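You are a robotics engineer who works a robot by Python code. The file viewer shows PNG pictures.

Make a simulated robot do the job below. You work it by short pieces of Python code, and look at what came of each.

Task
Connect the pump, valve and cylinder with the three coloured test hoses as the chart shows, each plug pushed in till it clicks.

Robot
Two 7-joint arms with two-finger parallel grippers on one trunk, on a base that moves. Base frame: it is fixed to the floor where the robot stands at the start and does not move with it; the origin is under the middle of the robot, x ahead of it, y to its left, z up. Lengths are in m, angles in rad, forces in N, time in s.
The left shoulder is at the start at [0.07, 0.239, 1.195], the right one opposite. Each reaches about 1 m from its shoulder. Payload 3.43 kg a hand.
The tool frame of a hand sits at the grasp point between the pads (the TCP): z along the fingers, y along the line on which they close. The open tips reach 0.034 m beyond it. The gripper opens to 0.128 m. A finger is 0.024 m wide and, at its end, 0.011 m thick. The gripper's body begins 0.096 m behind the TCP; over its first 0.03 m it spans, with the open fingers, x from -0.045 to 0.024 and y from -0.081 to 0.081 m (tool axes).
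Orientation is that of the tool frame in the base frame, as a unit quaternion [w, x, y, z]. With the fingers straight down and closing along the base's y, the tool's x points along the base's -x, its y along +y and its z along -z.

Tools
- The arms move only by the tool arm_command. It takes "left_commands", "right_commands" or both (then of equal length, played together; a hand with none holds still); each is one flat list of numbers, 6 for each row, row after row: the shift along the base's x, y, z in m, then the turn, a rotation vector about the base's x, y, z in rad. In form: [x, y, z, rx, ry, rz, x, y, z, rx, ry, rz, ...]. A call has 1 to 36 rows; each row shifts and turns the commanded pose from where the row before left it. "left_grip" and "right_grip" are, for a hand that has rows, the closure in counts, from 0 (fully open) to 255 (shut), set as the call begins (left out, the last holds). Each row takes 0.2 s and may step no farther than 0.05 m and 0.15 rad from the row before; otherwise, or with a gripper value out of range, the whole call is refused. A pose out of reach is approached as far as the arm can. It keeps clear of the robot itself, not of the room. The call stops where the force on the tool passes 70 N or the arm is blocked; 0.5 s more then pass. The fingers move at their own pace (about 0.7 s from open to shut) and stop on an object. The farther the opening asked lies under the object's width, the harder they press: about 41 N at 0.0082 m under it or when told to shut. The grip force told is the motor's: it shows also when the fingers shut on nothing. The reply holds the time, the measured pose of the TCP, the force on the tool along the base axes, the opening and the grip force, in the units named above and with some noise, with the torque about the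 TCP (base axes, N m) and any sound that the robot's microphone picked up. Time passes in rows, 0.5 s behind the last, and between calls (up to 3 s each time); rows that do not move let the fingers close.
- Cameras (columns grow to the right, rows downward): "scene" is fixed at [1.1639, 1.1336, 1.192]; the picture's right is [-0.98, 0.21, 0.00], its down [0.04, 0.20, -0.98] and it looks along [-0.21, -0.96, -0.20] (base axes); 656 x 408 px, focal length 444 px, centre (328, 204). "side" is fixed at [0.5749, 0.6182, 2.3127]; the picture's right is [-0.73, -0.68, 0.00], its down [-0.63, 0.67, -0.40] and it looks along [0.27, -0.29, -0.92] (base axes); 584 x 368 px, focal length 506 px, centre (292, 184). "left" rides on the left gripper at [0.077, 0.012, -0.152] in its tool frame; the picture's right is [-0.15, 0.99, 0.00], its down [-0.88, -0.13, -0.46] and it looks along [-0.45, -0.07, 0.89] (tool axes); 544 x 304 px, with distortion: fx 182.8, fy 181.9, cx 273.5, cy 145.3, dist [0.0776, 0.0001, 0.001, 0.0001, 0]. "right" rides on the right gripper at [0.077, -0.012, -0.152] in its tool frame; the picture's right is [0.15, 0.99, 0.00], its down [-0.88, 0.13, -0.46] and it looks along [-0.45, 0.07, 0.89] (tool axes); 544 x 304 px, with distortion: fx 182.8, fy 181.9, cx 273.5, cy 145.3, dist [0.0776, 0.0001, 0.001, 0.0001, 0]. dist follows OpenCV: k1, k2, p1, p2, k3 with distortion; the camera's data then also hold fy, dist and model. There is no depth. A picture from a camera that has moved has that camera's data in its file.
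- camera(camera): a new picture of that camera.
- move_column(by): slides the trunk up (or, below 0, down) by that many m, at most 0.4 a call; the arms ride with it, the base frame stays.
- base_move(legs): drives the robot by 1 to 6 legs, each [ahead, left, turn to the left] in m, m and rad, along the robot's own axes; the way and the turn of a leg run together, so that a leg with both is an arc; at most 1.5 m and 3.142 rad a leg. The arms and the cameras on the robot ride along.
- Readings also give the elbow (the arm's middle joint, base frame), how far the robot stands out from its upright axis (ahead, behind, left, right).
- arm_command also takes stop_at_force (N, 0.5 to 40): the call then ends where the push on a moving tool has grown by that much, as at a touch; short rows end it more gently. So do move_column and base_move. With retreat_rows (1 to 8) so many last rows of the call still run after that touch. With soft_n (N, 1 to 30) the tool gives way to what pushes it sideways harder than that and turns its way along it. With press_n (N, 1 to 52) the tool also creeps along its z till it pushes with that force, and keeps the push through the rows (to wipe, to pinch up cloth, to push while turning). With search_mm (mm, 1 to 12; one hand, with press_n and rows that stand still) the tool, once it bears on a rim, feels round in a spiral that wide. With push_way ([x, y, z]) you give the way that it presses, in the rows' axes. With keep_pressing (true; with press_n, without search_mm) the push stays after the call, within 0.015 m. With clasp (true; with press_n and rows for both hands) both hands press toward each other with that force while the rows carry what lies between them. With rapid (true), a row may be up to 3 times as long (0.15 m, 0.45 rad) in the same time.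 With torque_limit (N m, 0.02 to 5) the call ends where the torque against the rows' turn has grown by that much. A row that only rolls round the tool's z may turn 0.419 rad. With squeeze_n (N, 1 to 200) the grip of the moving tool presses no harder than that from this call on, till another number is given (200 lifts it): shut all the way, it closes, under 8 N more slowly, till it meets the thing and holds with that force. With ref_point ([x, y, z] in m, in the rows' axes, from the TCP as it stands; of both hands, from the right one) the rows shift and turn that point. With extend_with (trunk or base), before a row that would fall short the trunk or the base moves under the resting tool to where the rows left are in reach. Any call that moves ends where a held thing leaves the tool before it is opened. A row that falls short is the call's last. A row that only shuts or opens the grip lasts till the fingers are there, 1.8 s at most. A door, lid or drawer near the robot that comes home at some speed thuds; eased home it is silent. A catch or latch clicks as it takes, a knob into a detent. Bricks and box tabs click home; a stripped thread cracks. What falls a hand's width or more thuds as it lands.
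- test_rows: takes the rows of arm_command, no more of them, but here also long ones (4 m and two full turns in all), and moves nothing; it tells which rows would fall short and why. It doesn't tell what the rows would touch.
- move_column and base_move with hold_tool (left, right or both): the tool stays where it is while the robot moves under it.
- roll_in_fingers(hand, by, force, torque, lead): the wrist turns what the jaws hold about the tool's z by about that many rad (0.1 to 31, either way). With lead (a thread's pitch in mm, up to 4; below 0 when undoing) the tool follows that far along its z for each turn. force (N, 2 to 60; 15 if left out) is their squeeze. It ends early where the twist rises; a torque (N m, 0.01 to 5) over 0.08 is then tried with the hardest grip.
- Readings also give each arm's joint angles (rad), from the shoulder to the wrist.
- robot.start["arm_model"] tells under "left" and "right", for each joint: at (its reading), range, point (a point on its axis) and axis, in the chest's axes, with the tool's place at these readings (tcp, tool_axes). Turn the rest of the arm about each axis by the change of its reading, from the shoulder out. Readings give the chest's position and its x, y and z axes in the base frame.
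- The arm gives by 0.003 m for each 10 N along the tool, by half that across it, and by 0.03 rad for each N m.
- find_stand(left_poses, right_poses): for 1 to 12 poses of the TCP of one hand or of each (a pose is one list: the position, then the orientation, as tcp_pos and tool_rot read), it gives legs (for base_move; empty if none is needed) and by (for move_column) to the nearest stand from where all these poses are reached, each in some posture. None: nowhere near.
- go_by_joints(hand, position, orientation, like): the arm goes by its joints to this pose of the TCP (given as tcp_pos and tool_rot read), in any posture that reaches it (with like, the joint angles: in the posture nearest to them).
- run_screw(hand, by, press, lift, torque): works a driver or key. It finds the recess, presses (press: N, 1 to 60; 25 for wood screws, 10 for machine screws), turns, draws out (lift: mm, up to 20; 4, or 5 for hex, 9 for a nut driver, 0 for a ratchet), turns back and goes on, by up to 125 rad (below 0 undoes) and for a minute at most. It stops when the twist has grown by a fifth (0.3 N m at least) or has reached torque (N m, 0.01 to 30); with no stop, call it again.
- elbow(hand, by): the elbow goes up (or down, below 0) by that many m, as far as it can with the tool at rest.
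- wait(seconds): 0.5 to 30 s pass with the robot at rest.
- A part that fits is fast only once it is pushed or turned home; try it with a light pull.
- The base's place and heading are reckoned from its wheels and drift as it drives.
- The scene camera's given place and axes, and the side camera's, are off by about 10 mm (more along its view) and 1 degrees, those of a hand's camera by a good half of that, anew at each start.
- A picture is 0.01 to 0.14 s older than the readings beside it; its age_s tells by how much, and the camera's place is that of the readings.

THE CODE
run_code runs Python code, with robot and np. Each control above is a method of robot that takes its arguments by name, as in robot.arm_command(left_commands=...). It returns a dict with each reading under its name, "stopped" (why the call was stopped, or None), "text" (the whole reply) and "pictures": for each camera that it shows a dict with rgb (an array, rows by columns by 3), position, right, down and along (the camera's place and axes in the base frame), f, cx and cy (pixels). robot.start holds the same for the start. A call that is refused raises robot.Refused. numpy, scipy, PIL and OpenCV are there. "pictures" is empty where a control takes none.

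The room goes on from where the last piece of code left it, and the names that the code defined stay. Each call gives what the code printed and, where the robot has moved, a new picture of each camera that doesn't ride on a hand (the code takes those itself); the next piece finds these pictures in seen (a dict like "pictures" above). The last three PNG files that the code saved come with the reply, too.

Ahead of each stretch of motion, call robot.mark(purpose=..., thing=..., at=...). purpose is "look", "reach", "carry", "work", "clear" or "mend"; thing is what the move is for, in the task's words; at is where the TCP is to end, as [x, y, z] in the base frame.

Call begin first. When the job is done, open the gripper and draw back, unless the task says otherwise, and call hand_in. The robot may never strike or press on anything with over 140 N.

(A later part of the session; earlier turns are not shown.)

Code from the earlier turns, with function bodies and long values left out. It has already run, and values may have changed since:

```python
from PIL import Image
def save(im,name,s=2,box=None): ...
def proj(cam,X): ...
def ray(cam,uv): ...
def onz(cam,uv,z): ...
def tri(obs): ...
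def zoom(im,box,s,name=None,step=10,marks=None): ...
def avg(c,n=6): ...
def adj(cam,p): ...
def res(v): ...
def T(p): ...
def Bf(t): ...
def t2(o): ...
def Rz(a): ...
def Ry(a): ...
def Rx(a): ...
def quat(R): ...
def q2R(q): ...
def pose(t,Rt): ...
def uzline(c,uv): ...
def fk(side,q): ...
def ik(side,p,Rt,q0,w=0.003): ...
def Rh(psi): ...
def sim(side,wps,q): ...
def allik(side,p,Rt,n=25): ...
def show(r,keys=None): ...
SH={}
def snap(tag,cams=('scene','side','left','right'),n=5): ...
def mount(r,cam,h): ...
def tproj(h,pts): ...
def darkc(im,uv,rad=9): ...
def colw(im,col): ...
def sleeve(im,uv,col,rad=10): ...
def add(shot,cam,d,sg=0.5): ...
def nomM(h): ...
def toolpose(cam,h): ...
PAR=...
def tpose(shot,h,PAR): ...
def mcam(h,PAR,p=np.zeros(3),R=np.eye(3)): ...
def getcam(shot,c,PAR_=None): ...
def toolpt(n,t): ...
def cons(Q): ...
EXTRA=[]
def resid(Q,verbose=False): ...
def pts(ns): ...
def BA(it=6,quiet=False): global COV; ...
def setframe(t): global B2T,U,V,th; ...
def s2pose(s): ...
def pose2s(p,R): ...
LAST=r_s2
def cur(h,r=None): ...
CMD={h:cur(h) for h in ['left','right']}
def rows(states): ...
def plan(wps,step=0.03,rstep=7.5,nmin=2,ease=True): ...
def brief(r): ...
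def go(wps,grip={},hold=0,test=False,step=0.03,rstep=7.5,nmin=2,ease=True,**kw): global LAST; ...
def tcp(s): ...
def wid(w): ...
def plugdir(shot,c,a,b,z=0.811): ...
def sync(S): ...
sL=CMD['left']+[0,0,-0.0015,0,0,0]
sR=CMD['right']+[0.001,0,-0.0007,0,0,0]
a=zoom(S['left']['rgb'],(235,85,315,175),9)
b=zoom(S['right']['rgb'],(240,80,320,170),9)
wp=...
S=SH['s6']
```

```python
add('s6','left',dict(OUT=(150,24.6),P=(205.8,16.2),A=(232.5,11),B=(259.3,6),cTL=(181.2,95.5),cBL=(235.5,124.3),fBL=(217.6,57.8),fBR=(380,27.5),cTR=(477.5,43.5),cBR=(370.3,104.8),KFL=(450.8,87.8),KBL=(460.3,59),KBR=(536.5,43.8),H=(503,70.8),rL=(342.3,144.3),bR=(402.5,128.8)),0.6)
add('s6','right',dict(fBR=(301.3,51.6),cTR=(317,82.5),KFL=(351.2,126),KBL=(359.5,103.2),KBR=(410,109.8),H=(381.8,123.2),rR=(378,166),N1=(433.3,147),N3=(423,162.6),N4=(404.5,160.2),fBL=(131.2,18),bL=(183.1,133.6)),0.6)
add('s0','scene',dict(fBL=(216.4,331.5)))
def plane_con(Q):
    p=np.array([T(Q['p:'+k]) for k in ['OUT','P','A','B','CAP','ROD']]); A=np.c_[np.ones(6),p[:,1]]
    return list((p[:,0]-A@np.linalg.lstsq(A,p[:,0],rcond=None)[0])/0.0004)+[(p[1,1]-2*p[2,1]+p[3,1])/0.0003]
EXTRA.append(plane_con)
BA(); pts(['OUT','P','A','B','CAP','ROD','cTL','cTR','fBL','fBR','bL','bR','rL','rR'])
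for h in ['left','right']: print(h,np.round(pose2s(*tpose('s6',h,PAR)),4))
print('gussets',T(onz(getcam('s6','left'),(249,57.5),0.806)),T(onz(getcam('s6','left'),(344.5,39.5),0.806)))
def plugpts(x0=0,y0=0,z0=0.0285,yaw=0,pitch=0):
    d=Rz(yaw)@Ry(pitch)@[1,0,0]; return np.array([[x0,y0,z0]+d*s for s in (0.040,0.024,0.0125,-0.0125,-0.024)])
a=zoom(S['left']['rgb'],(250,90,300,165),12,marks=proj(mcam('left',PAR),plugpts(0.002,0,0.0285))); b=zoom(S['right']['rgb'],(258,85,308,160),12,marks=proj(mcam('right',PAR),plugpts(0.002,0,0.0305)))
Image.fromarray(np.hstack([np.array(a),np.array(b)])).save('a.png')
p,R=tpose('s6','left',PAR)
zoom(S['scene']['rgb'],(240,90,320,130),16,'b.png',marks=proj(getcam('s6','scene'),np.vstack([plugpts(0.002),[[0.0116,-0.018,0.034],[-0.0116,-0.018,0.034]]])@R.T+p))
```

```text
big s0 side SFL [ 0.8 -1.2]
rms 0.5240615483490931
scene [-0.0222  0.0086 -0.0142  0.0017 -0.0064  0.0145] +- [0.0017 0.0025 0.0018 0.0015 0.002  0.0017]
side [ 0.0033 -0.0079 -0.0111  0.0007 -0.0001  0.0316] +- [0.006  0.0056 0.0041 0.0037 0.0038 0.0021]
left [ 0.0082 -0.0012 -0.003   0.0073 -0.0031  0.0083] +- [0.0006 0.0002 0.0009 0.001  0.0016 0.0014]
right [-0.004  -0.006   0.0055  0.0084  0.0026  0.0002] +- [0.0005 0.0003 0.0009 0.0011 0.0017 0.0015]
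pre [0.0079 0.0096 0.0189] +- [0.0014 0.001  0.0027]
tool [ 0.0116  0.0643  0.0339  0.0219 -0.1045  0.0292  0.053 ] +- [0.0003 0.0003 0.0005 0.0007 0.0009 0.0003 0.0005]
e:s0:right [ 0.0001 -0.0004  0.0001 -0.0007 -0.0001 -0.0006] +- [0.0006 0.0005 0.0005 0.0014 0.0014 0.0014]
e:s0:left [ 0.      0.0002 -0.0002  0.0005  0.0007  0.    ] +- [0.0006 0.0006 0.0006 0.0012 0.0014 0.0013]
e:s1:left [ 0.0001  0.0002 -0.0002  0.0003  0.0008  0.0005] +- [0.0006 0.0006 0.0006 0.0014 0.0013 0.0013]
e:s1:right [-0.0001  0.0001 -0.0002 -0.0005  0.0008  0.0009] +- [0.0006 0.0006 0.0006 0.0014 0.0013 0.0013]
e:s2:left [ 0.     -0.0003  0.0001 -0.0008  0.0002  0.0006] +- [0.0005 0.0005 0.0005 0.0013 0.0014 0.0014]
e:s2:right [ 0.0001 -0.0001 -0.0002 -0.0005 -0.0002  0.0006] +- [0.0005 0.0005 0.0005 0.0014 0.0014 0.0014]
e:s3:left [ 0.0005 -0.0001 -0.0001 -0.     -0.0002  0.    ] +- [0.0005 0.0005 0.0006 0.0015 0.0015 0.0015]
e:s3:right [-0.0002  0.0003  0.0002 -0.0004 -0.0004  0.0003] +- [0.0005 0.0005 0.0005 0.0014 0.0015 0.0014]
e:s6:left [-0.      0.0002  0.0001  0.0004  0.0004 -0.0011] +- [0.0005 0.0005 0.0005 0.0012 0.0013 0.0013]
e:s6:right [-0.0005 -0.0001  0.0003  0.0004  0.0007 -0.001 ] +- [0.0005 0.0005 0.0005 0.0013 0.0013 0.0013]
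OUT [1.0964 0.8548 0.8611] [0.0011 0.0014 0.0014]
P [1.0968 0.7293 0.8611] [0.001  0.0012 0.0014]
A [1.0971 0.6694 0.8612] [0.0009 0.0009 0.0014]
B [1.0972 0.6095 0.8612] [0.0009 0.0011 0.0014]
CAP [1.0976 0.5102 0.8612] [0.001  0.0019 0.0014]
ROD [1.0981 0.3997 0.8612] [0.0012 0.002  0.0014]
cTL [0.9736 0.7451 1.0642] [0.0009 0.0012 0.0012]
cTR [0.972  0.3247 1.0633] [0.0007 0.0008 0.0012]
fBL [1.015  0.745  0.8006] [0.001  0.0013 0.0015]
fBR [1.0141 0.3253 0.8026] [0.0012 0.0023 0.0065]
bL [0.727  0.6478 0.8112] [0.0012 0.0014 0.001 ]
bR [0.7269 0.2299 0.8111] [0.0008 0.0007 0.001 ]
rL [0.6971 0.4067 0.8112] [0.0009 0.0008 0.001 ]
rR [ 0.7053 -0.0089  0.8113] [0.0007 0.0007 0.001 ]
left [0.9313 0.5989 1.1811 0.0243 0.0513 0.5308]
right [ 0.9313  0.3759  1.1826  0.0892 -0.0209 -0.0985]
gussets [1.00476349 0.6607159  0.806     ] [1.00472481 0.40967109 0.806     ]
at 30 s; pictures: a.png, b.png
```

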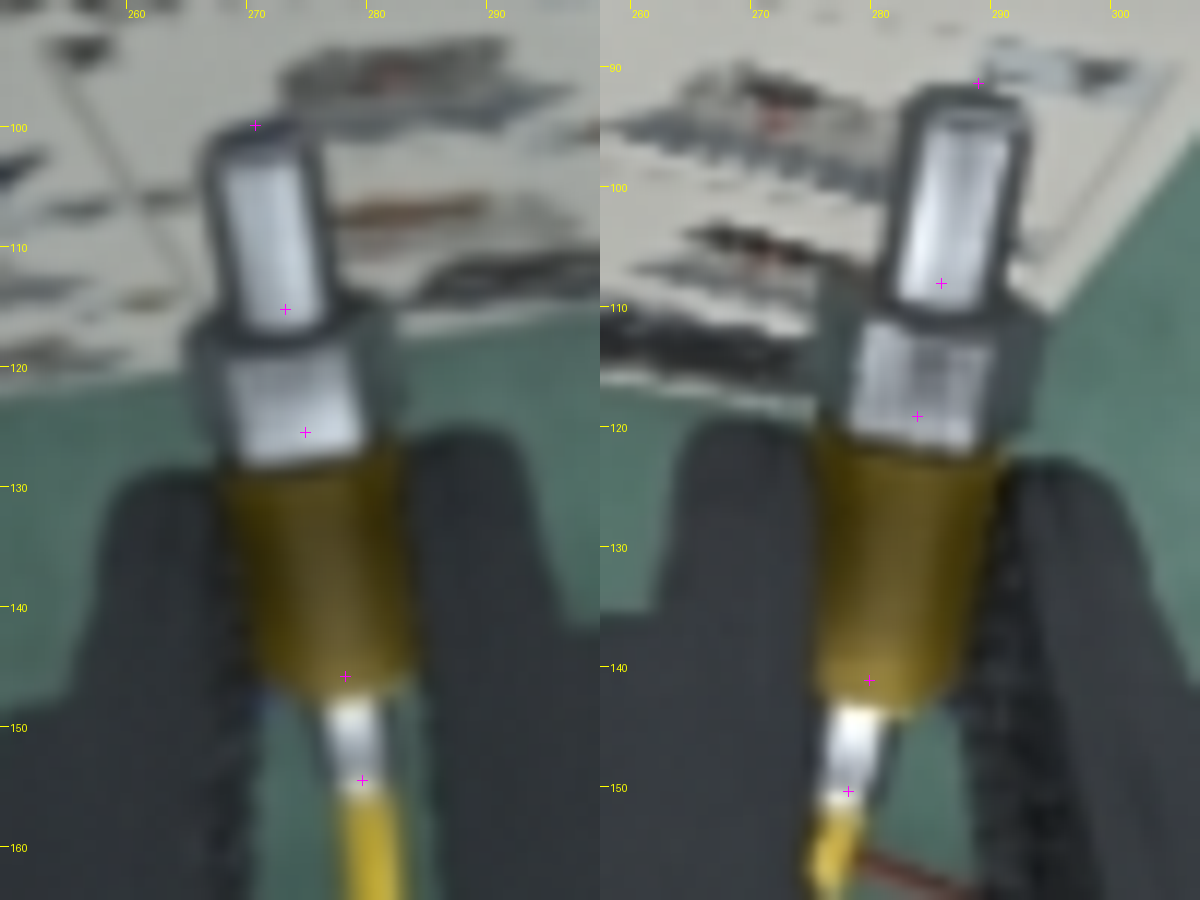

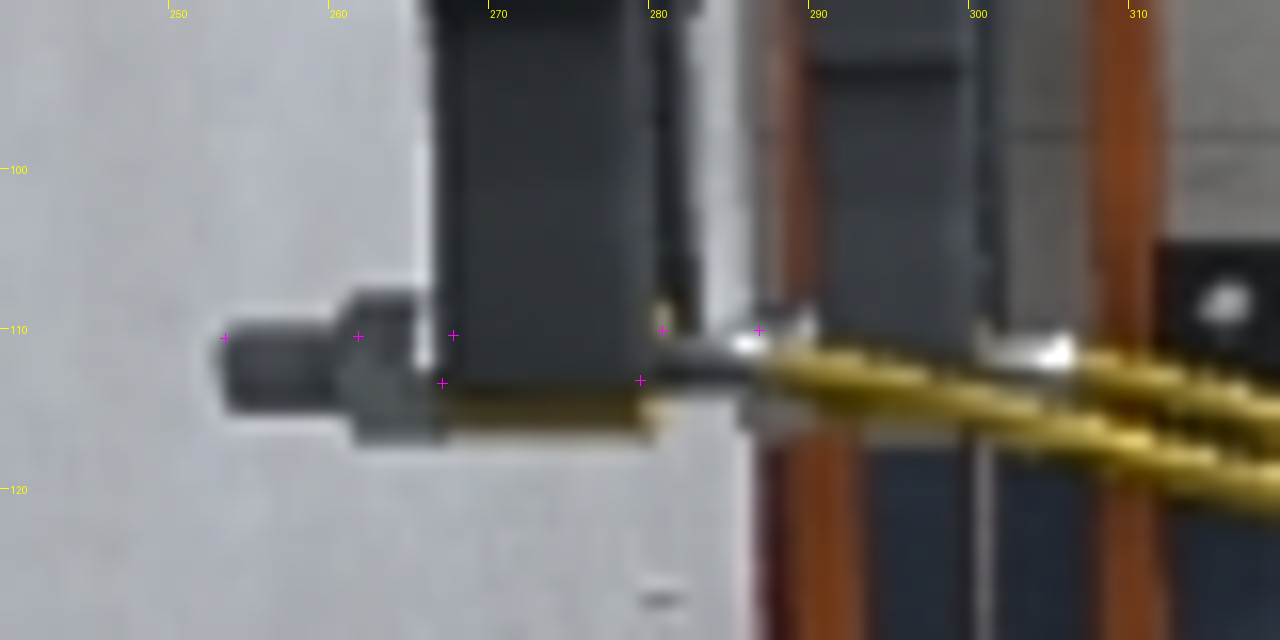

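```python
for h in ['left','right']: CMD[h]=pose2s(*tpose('s6',h,PAR))*0.5+0.5*cur(h)
wp={'left':[[1.025,0.607,1.15,0,0,0],[1.049,0.6095,1.07,0,0,0],[1.049,0.6095,0.94,0,0,0]],
    'right':[[1.025,0.395,1.15,0,0,0],[1.049,0.402,1.07,0,0,0],[1.049,0.402,0.94,0,0,0]]}
st=go(wp,test=True,step=0.02)
robot.mark(purpose='carry',thing='yellow hose',at=tcp(wp['left'][-1]))
r=go(wp,step=0.02)
S=snap('s7',n=3)
save(np.vstack([S['left']['rgb'],S['right']['rgb']]),'hands.png',2.5)
zoom(S['scene']['rgb'],(120,60,340,340),5,'c.png',step=20)
```

```text
rows 18
every row is in reach
rows 18
t 34.2 stopped None
  left [ 1.0476  0.6103  0.9403 -0.0194 -0.1735 -0.375 ] F [-0.1 -0.1 -0.2] Tq [-0.02  0.    0.  ] w 0.0151 gf 41.3 elb [0.85 0.89 1.24] [1.396, 0.405, -1.574, 1.449, 1.412, -1.471, -2.089]
  right [ 1.0485  0.4031  0.9396  0.0944 -0.1133 -0.0175] F [ 0.1 -0.2  0.9] Tq [ 0.04 -0.01 -0.04] w 0.015 gf 40.8 elb [0.85 0.13 1.25] [1.41, 0.407, -1.599, 1.449, -1.712, 1.459, 1.051]
   left joints allow a turn about the tool's z of [0.873, -5.411]
   right joints allow a turn about the tool's z of [1.92, -4.014]
at 34 s; pictures: scene, side, hands.png, c.png
```

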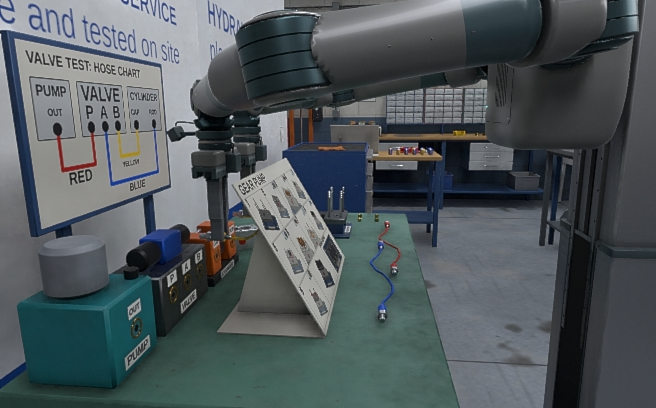

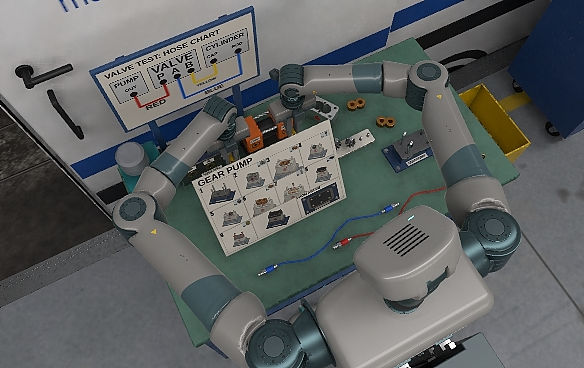

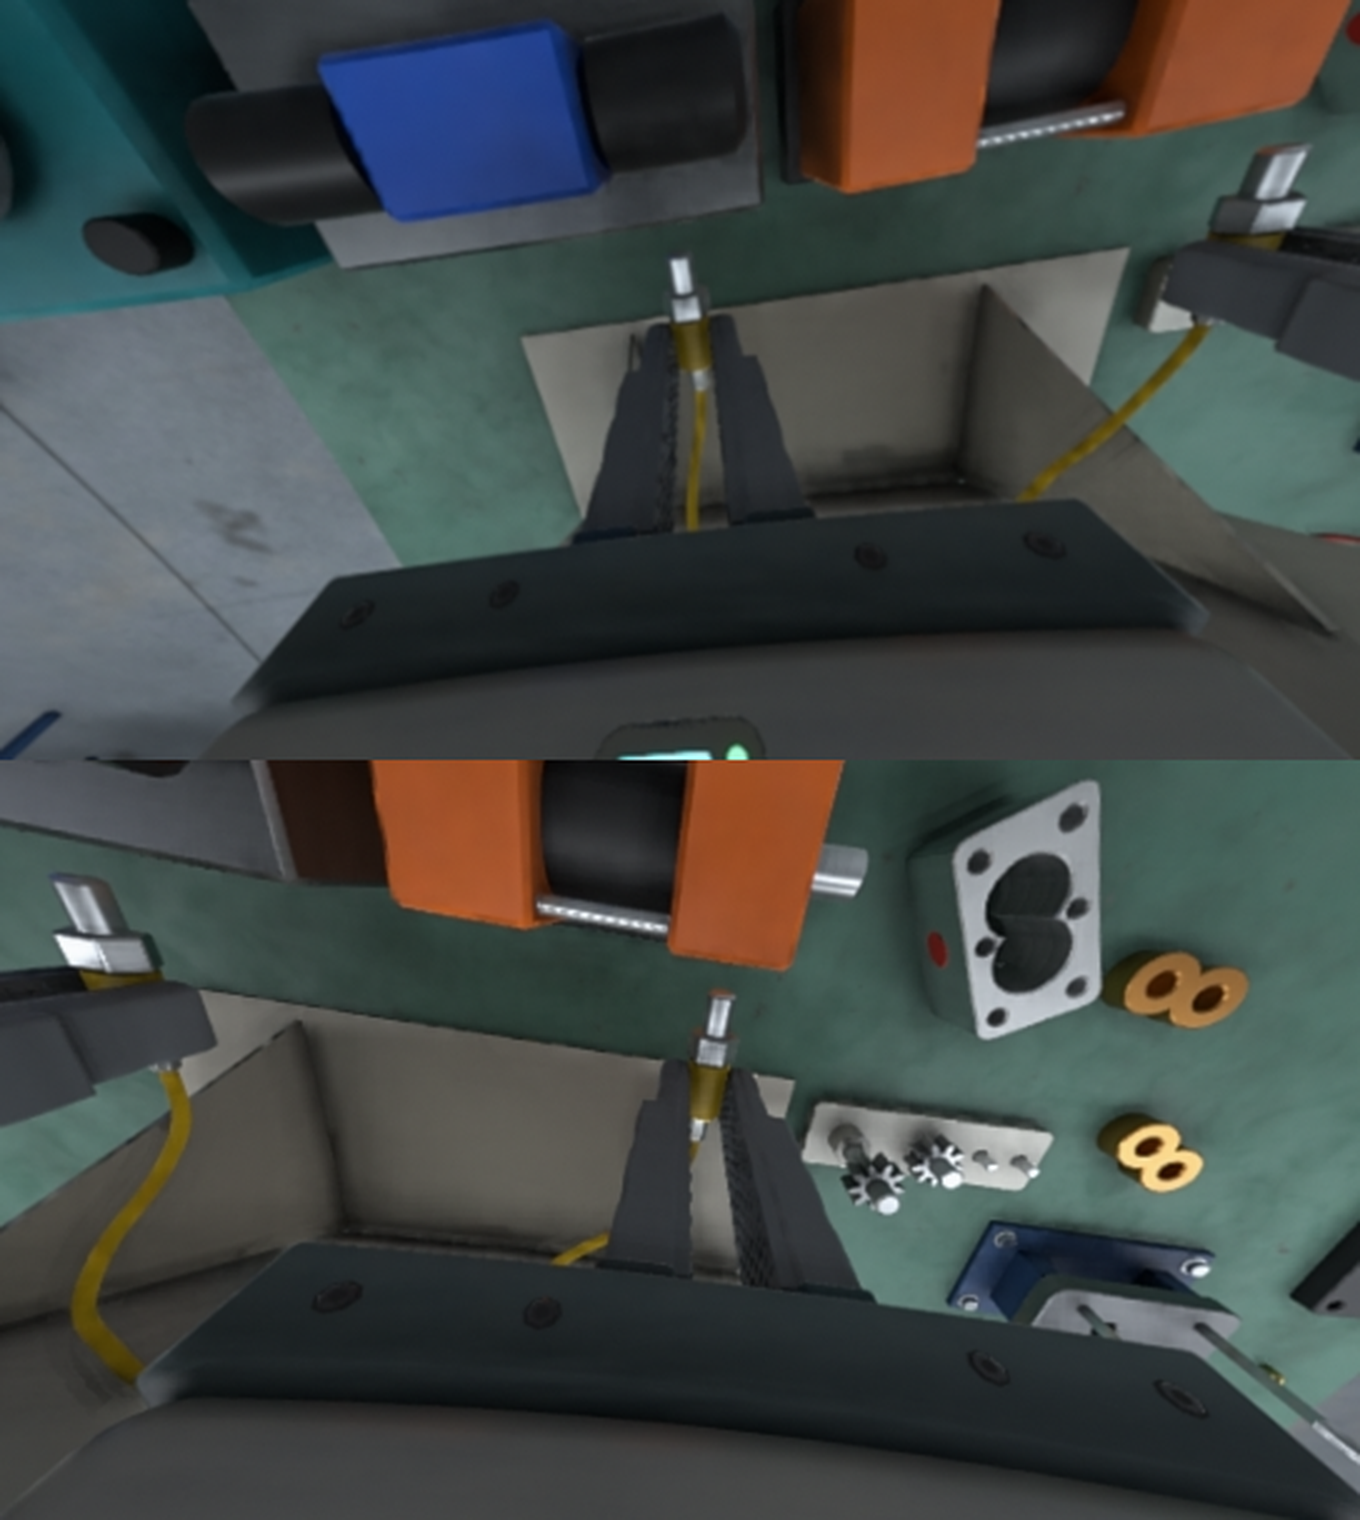

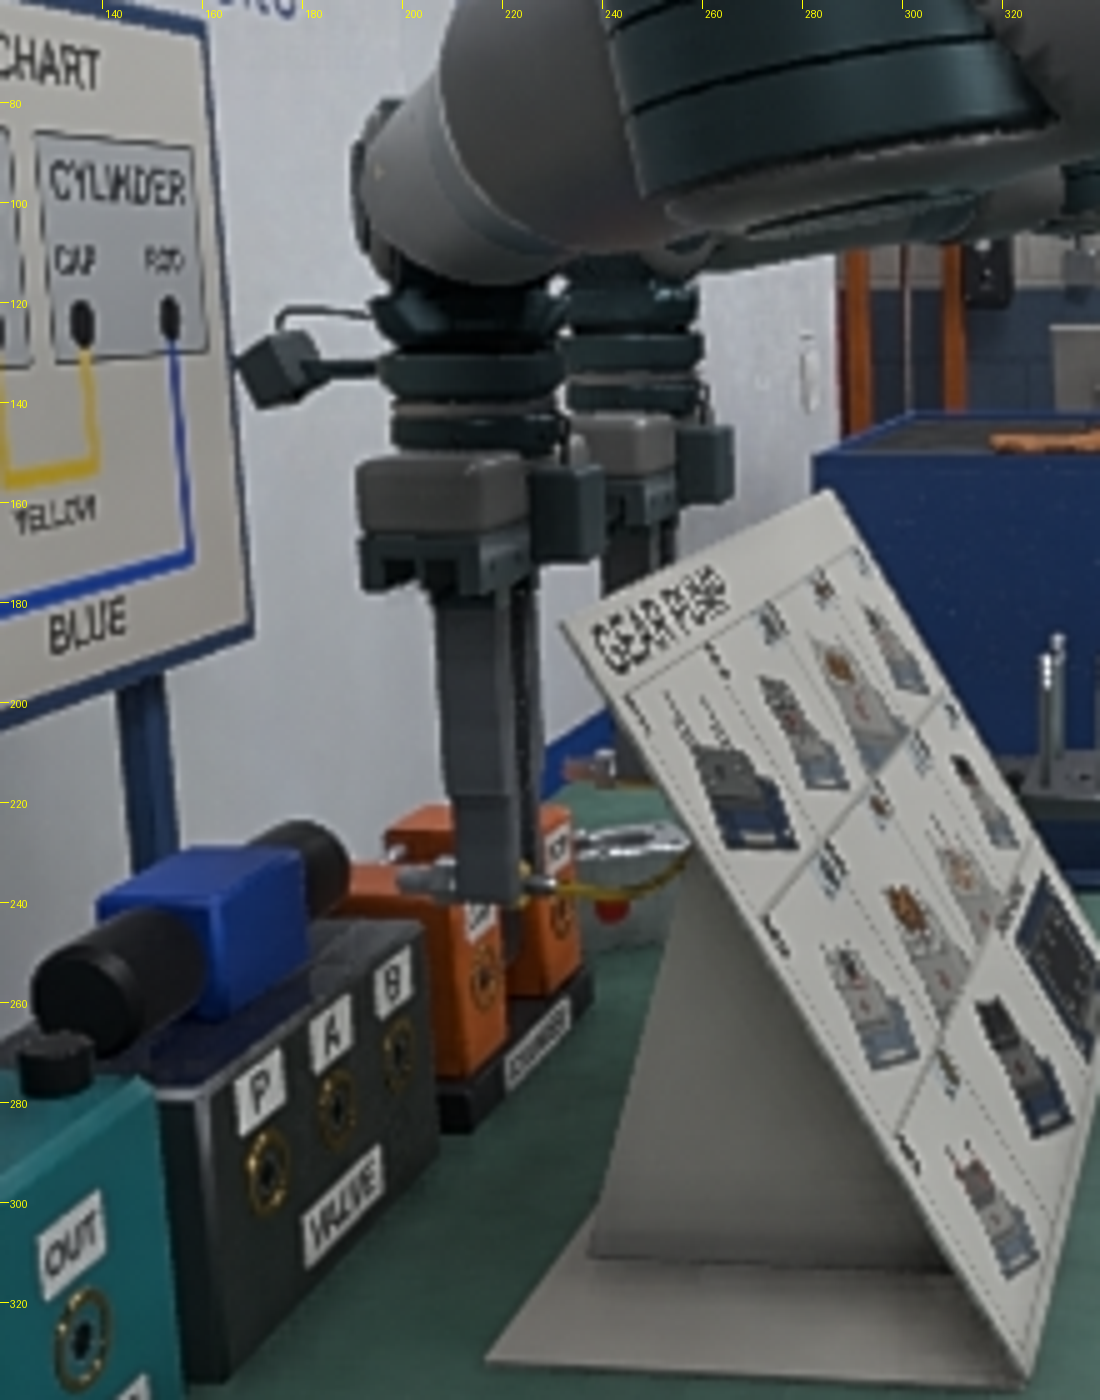

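```python
S=SH['s7']
zoom(S['left']['rgb'],(100,40,410,160),5.6,'a.png')
zoom(S['right']['rgb'],(0,10,340,150),5.2,'b.png')
zoom(S['scene']['rgb'],(185,200,260,290),14,'c.png',step=5)
for h in ['left','right']: print(h,np.round(pose2s(*tpose('s7',h,PAR)),4))
```

```text
left [ 1.0496  0.6099  0.9388  0.0032 -0.1415 -0.2774]
right [ 1.0489  0.4037  0.9406  0.0728  0.0244 -0.0558]
at 34 s; pictures: a.png, b.png, c.png
```

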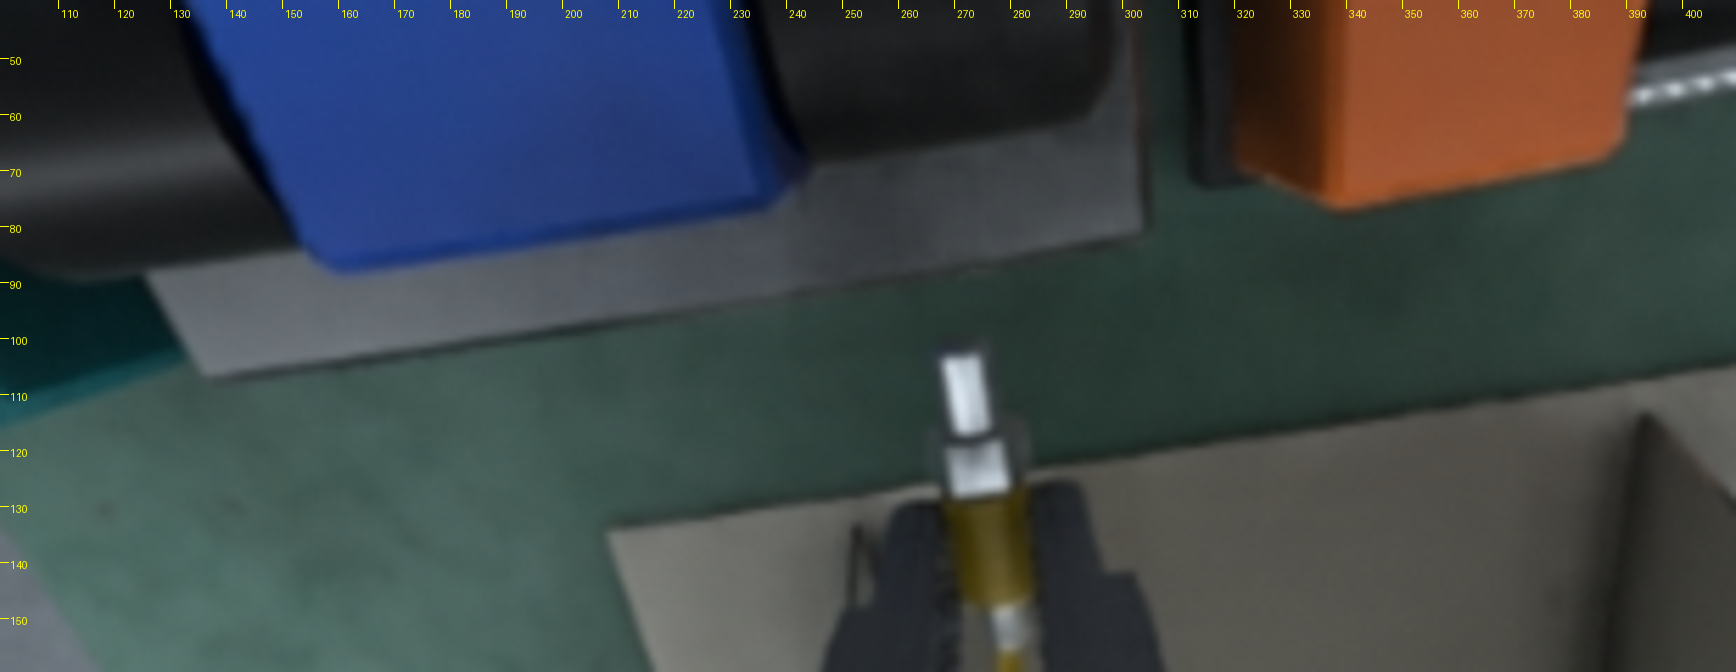

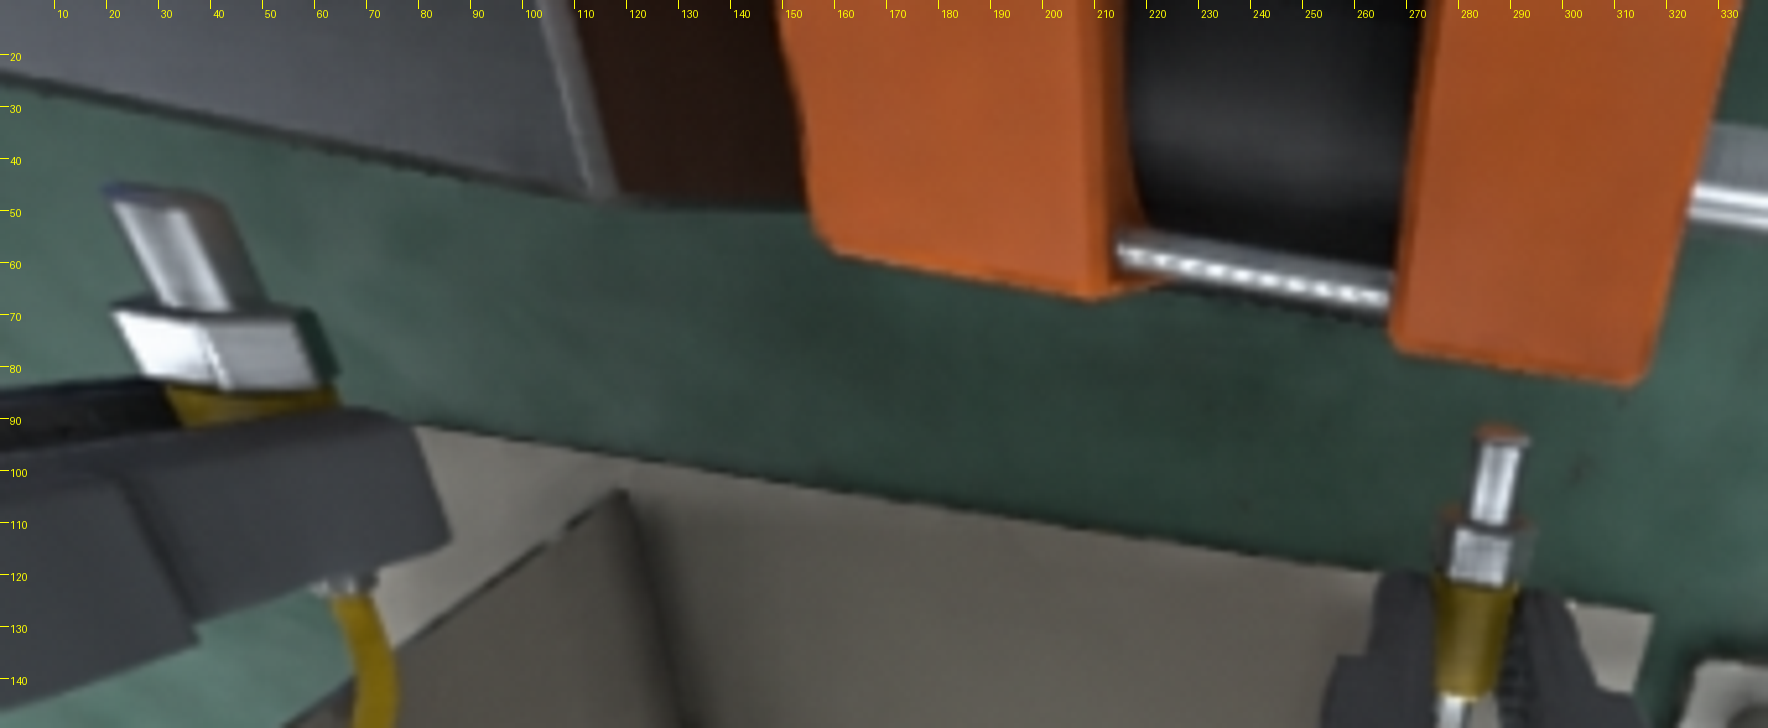

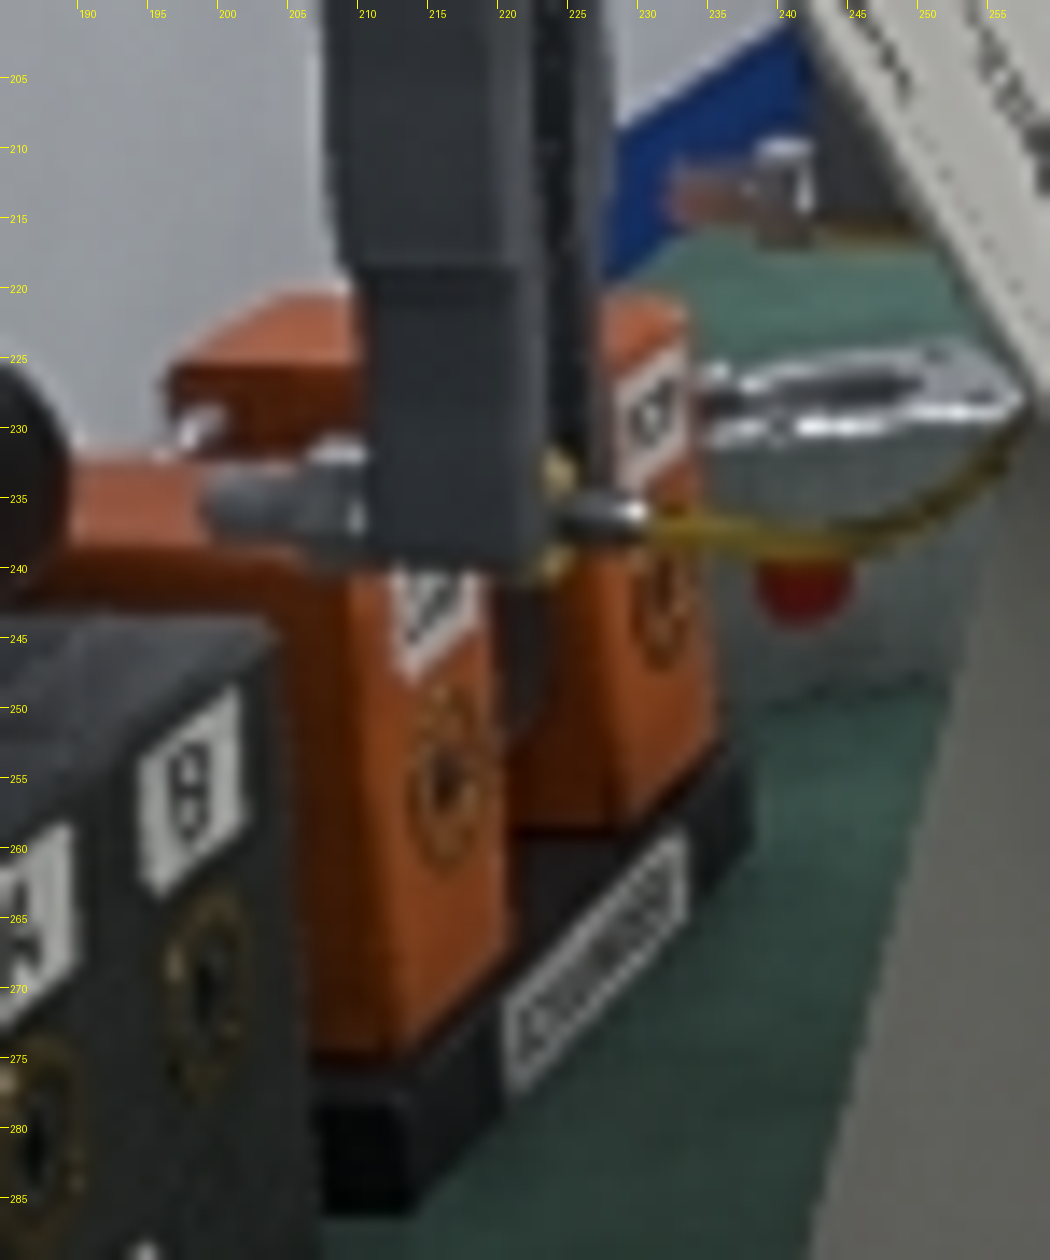

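```python
add('s7','left',dict(vFL=(136,107.2),vFR=(304.7,81.2),fBL=(208,134.2),fBR=(451.3,98.5),tipL7=(271.4,101),tipR7=(512.7,58.7)),0.6)
add('s7','right',dict(vFR=(118,48.5),fBR=(317.6,127.5),tipL7=(29,46.5),tipR7=(287.9,93),KFL=(387,216.5),KBL=(402,191),KBR=(478.5,203)),0.7)
add('s0','scene',dict(vFR=(204.2,244.8),vFL=(160.5,279)),0.7)
add('s7','scene',dict(tipL7=(199.2,235.7),tipR7=(232.2,213.3)),0.4)
EXTRA.append(lambda Q:[(Q['p:vFL'][2]-Q['p:vFR'][2])/0.0003])
BA(quiet=True); pts(['OUT','P','A','B','CAP','ROD','vFL','vFR','tipL7','tipR7','fBL','fBR'])
cl=getcam('s7','left'); cr=getcam('s7','right'); z=PAR['p:vFR'][2]
for nm,c,l in [('CAP L',cl,[(335.5,76.5),(390,66.5)]),('CAP R',cr,[(155.5,56.5),(213,67)]),('ROD R',cr,[(266.3,76.5),(316.5,83.5)]),('blue',cl,[(156,88.5),(238.5,76.5)])]:
    p=np.array([T(onz(c,uv,z if nm!='blue' else 0.951)) for uv in l]); print(nm,np.round(p,4),np.round(p.mean(0),4))
for h,n in [('left','tipL7'),('right','tipR7')]:
    p,R=tpose('s7',h,PAR); print(h,np.round(pose2s(p,R),4),'tip in tool',np.round(R.T@(PAR['p:'+n]-p),4))
```

```text
big s0 side SFL [ 0.9 -1.2]
rms 0.5286874262066388
scene [-0.0224  0.0064 -0.014   0.0017 -0.0078  0.0138] +- [0.0016 0.002  0.0018 0.0015 0.0018 0.0016]
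side [ 0.0038 -0.0075 -0.0121  0.0004  0.      0.031 ] +- [0.006  0.0056 0.004  0.0036 0.0038 0.0021]
left [ 0.0083 -0.0013 -0.0028  0.007  -0.0036  0.0079] +- [0.0005 0.0002 0.0008 0.001  0.0015 0.0013]
right [-0.0038 -0.006   0.0057  0.008   0.0021 -0.0001] +- [0.0005 0.0002 0.0008 0.001  0.0016 0.0013]
pre [0.0079 0.0094 0.0185] +- [0.0014 0.001  0.0027]
tool [ 0.0116  0.0643  0.0339  0.0221 -0.1044  0.0291  0.0529] +- [0.0003 0.0003 0.0005 0.0007 0.0008 0.0003 0.0005]
OUT [1.0958 0.8541 0.8623] [0.001  0.0013 0.0012]
P [1.0961 0.729  0.8623] [0.0008 0.0011 0.0013]
A [1.0964 0.6692 0.8624] [0.0008 0.0009 0.0013]
B [1.0966 0.6095 0.8624] [0.0008 0.0011 0.0013]
CAP [1.0969 0.5101 0.8624] [0.0009 0.0018 0.0013]
ROD [1.0973 0.3999 0.8624] [0.0011 0.002  0.0013]
vFL [1.0976 0.7676 0.9047] [0.0008 0.0013 0.0012]
vFR [1.0985 0.5708 0.9047] [0.0007 0.0007 0.0012]
tipL7 [1.0905 0.6103 0.9367] [0.0006 0.0008 0.0011]
tipR7 [1.0899 0.4041 0.9339] [0.0007 0.0008 0.0012]
fBL [1.0146 0.7446 0.8018] [0.0008 0.001  0.0013]
fBR [1.0135 0.3257 0.8008] [0.0011 0.0012 0.0023]
CAP L [[1.0981 0.5376 0.9047]
 [1.0981 0.4825 0.9047]] [1.0981 0.5101 0.9047]
CAP R [[1.0978 0.5379 0.9047]
 [1.098  0.4826 0.9047]] [1.0979 0.5103 0.9047]
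ROD R [[1.0977 0.4269 0.9047]
 [1.0985 0.3723 0.9047]] [1.0981 0.3996 0.9047]
blue [[1.1188 0.7072 0.951 ]
 [1.1187 0.6337 0.951 ]] [1.1188 0.6704 0.951 ]
left [ 1.0496  0.6099  0.939   0.0335 -0.1837 -0.2756] tip in tool [ 0.041  -0.0003  0.0295]
right [ 1.0496  0.4033  0.9403  0.0841 -0.0315 -0.0559] tip in tool [ 0.0403 -0.0007  0.0334]
at 34 s; pictures: none, as the robot has not moved
```

```python
PORT={'OUT':0.8543,'P':0.7292,'A':0.6692,'B':0.6092,'CAP':0.5102,'ROD':0.3996}; FU=1.097; PZ=0.8624
CMD['left']=np.array([1.049,0.6099,0.9393,0,-0.15,-0.3]); CMD['right']=np.array([1.0493,0.4033,0.9402,0.08,-0.05,-0.05])
sL=[1.050,0.6088,0.8647,0,0,0]; sR=[1.0493,0.407,0.90,0,0,0]
robot.mark(purpose='carry',thing='yellow hose plug to valve port B',at=tcp(sL))
r=go({'left':[sL],'right':[sR]},step=0.016)
S=snap('s8',n=4)
def tipw(shot,h,t): p,R=tpose(shot,h,PAR); return p+R@np.array(t)
TL=[0.041,-0.0003,0.0295]; TR=[0.0403,-0.0007,0.0334]
print(T(tipw('s8','left',TL)),T(tipw('s8','right',TR)))
zoom(S['scene']['rgb'],(180,235,250,295),16,'c.png',step=5,marks=proj(getcam('s8','scene'),[tipw('s8','left',TL),Bf([FU,PORT['B'],PZ])]))
save(np.vstack([S['left']['rgb'],S['right']['rgb']]),'hands.png',2.5)
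```

```text
rows 7
t 36.3 stopped None
  left [ 1.0483  0.609   0.8631 -0.019  -0.0779 -0.2441] F [0.2 0.5 0. ] Tq [ 0.01  0.01 -0.01] w 0.0151 gf 40.6 elb [0.84 0.87 1.2 ] [1.297, 0.37, -1.618, 1.354, 1.344, -1.37, -2.128]
  right [ 1.0485  0.4076  0.8999  0.0943 -0.0957 -0.1308] F [ 1.  -0.4 -0.3] Tq [-0.01 -0.   -0.03] w 0.015 gf 40.9 elb [0.85 0.14 1.23] [1.353, 0.386, -1.62, 1.403, -1.758, 1.405, 1.038]
   left joints allow a turn about the tool's z of [0.873, -5.76]
   right joints allow a turn about the tool's z of [1.92, -4.014]
[1.09024436 0.6089039  0.86112268] [1.08996059 0.40793155 0.89388822]
at 36 s; pictures: scene, side, c.png, hands.png
```

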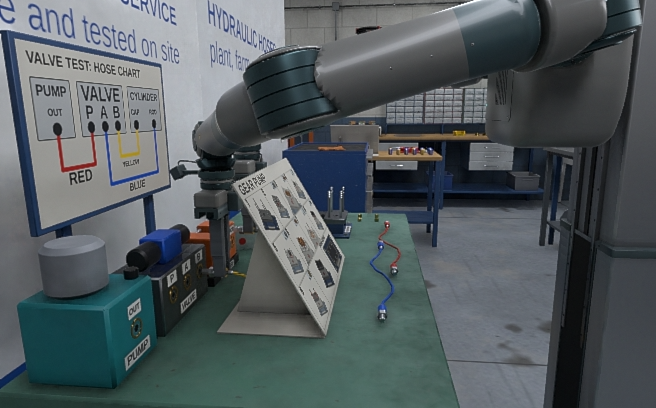

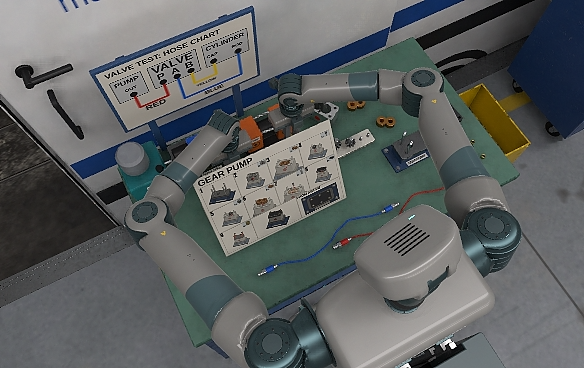

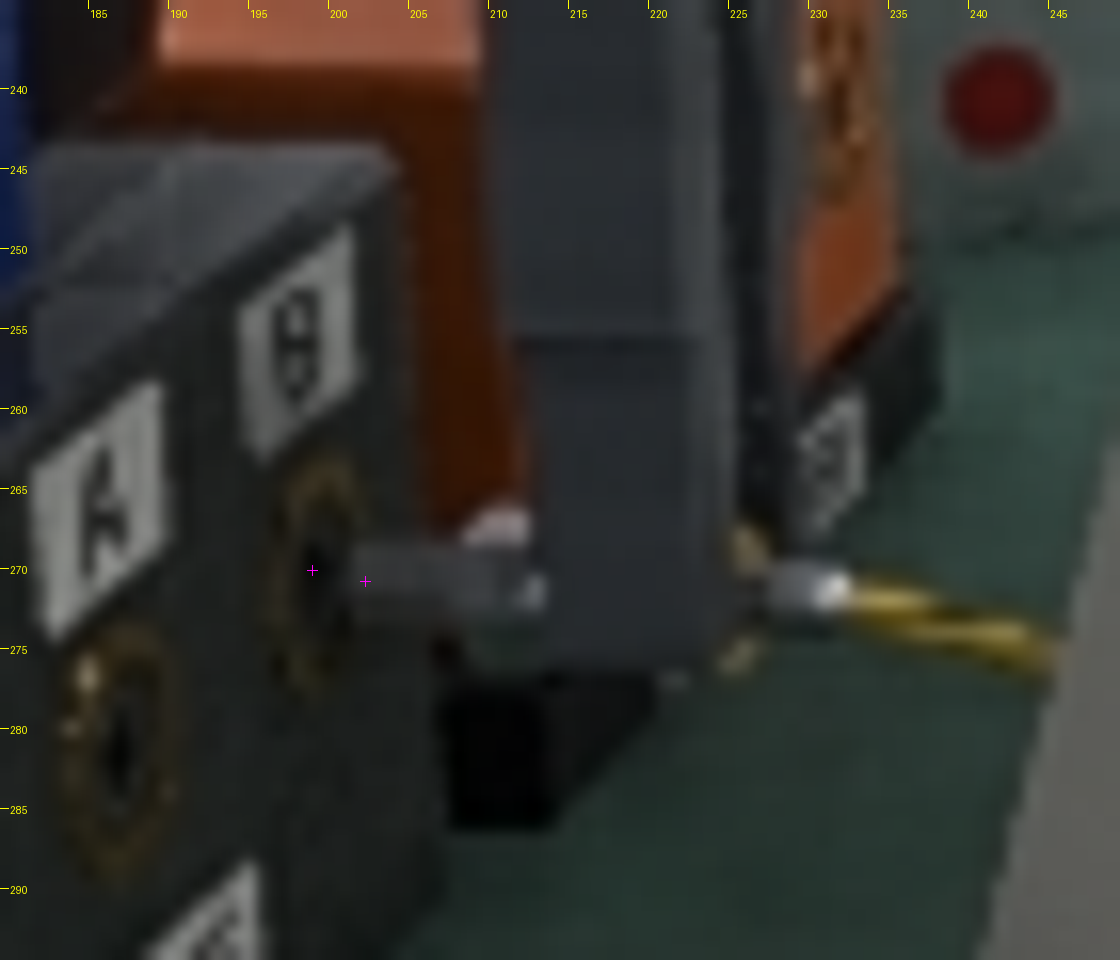

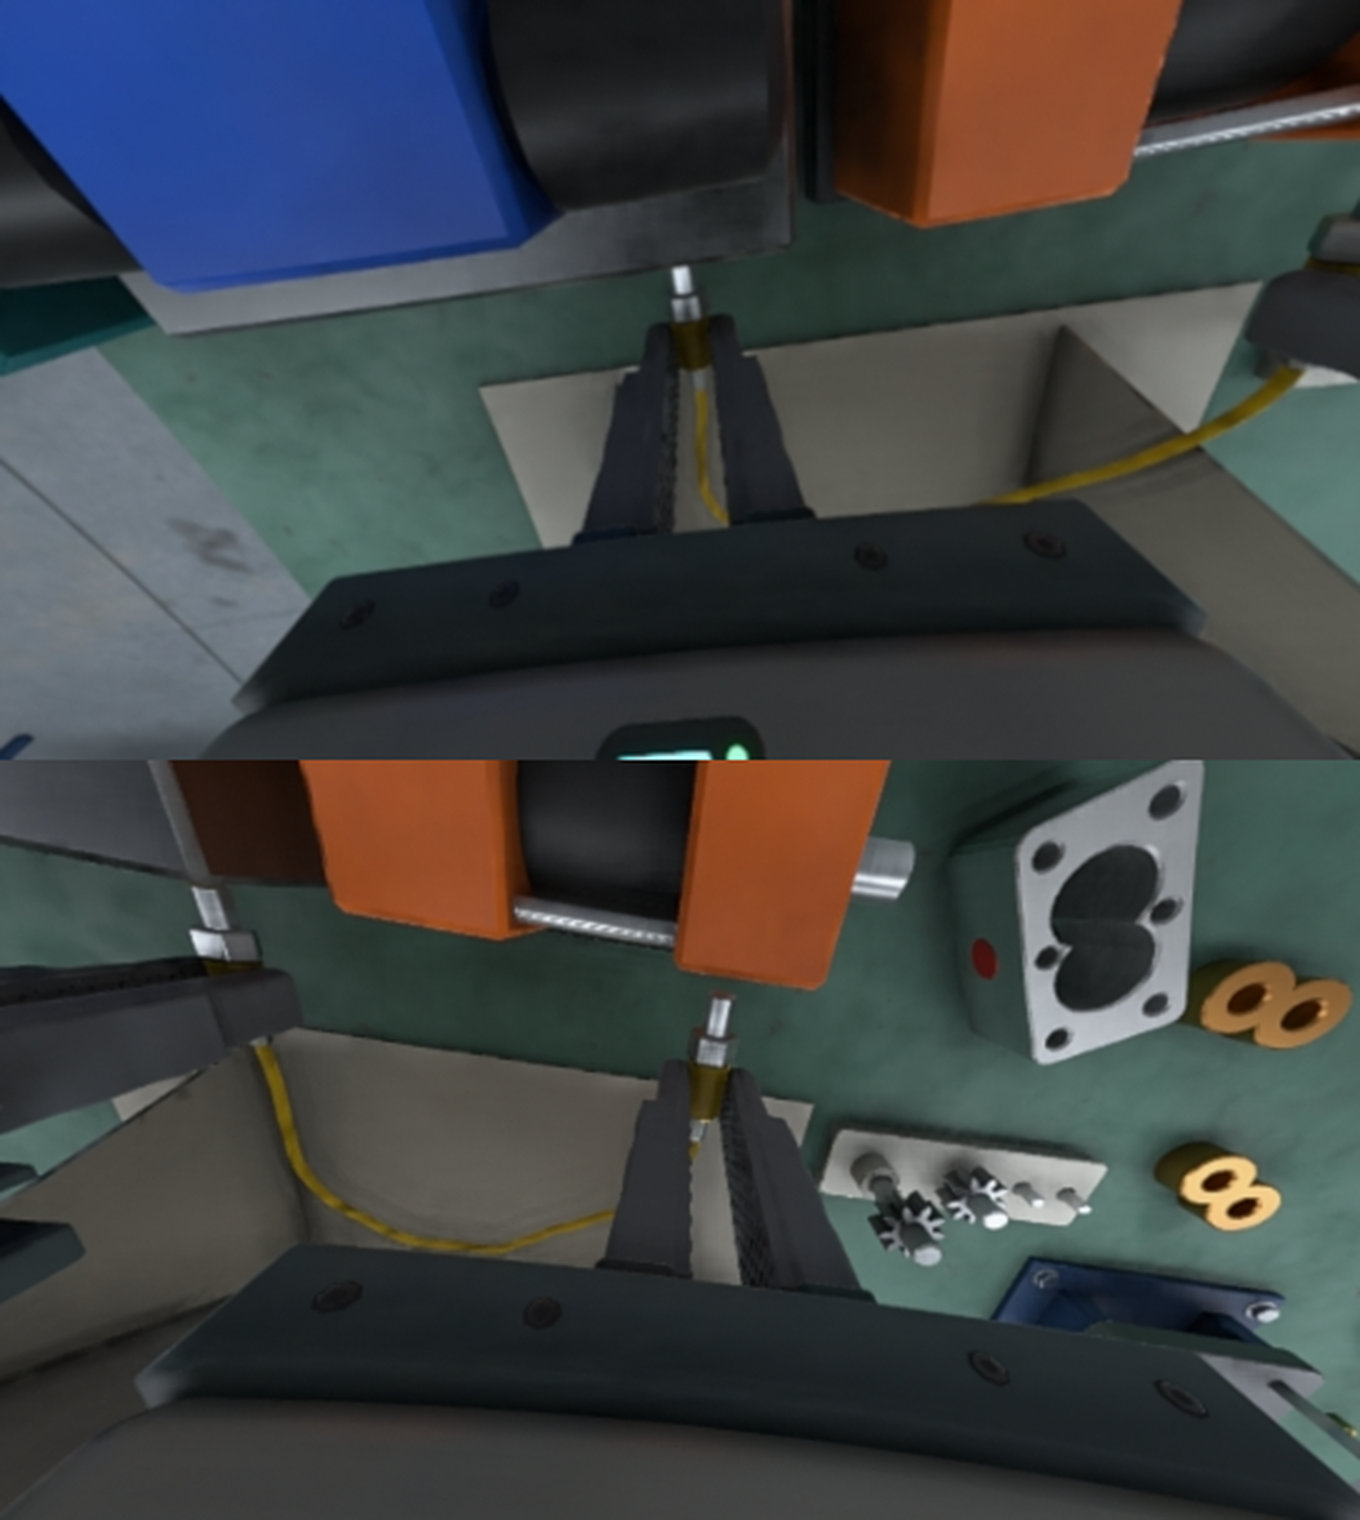

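```python
cl=getcam('s8','left')
zoom(S['left']['rgb'],(50,80,330,150),6,'a.png',marks=proj(cl,[PAR['p:vFL'],PAR['p:vFR'],tipw('s8','left',TL)]))
print(proj(cl,[PAR['p:vFL'],PAR['p:vFR']]))
```

```text
[[ 66.36429447 132.62228496]
 [317.77973607  95.97380503]]
at 36 s; pictures: a.png
```

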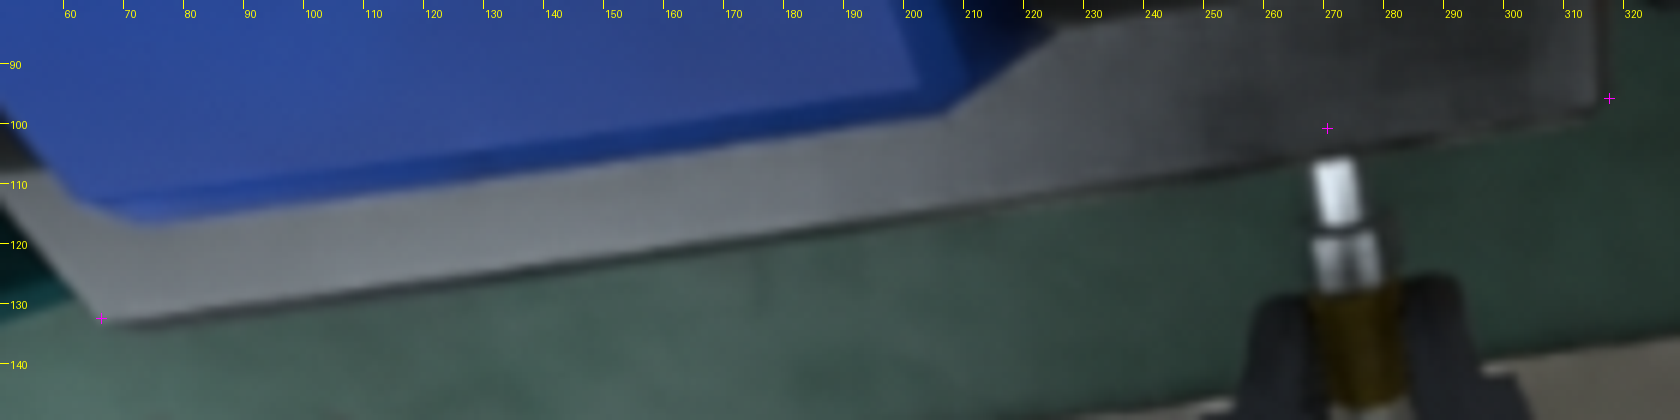

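```python
def push(h,deltas,**kw):
    global LAST
    rw=[]
    for d in deltas: rw+=[float(x) for x in Bf(d)]+[0.,0.,0.]
    r=robot.arm_command(**{h+'_commands':rw},**kw); LAST=r
    if r['stopped'] is None and 'press_n' not in kw: CMD[h]=CMD[h]+np.r_[np.sum(deltas,0),0,0,0]
    else: CMD[h]=cur(h,r)
    brief(r); return r
robot.mark(purpose='work',thing='yellow hose plug into valve port B',at=tcp([1.073,0.609,0.865,0,0,0]))
r=push('left',[[0.002,0.0002,0.0012]]+[[0.002,0,0]]*12,stop_at_force=14)
S=snap('s9',cams=('scene','left','right'),n=3)
print(T(tipw('s9','left',TL)))
zoom(S['scene']['rgb'],(180,235,250,295),16,'c.png',step=5,marks=proj(getcam('s9','scene'),[tipw('s9','left',TL),Bf([FU,PORT['B'],PZ])]))
zoom(S['left']['rgb'],(230,90,330,170),9,'a.png')
```

```text
t 39.6 stopped stopped in row 13 (left hand): the force on the tool changed by as much as was asked; the commanded pose now lies on the row's line, as far along as the tool got
  left [1.0661 0.6099 0.8655 0.2061 0.2179 0.8454] F [0.6 1.4 0. ] Tq [0.05 0.03 0.07] w 0.0151 gf 41.5 elb [0.84 0.86 1.2 ] [1.3, 0.332, -1.604, 1.253, 1.367, -1.388, -2.194]
  right [ 1.0493  0.4061  0.899   0.0944 -0.1133 -0.0175] F [ 0.9 -0.  -1. ] Tq [-0.02 -0.01  0.  ] w 0.015 gf 40.8 elb [0.85 0.14 1.23] [1.353, 0.384, -1.62, 1.401, -1.756, 1.405, 1.037]
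   left joints allow a turn about the tool's z of [0.698, -5.934]
   stopped in row 13 (left hand) the force on the tool changed by as much as was asked; the commanded pose now lies on the row's line, as far along as the tool got
[1.10972677 0.60956743 0.86310635]
at 40 s; pictures: scene, side, c.png, a.png
```

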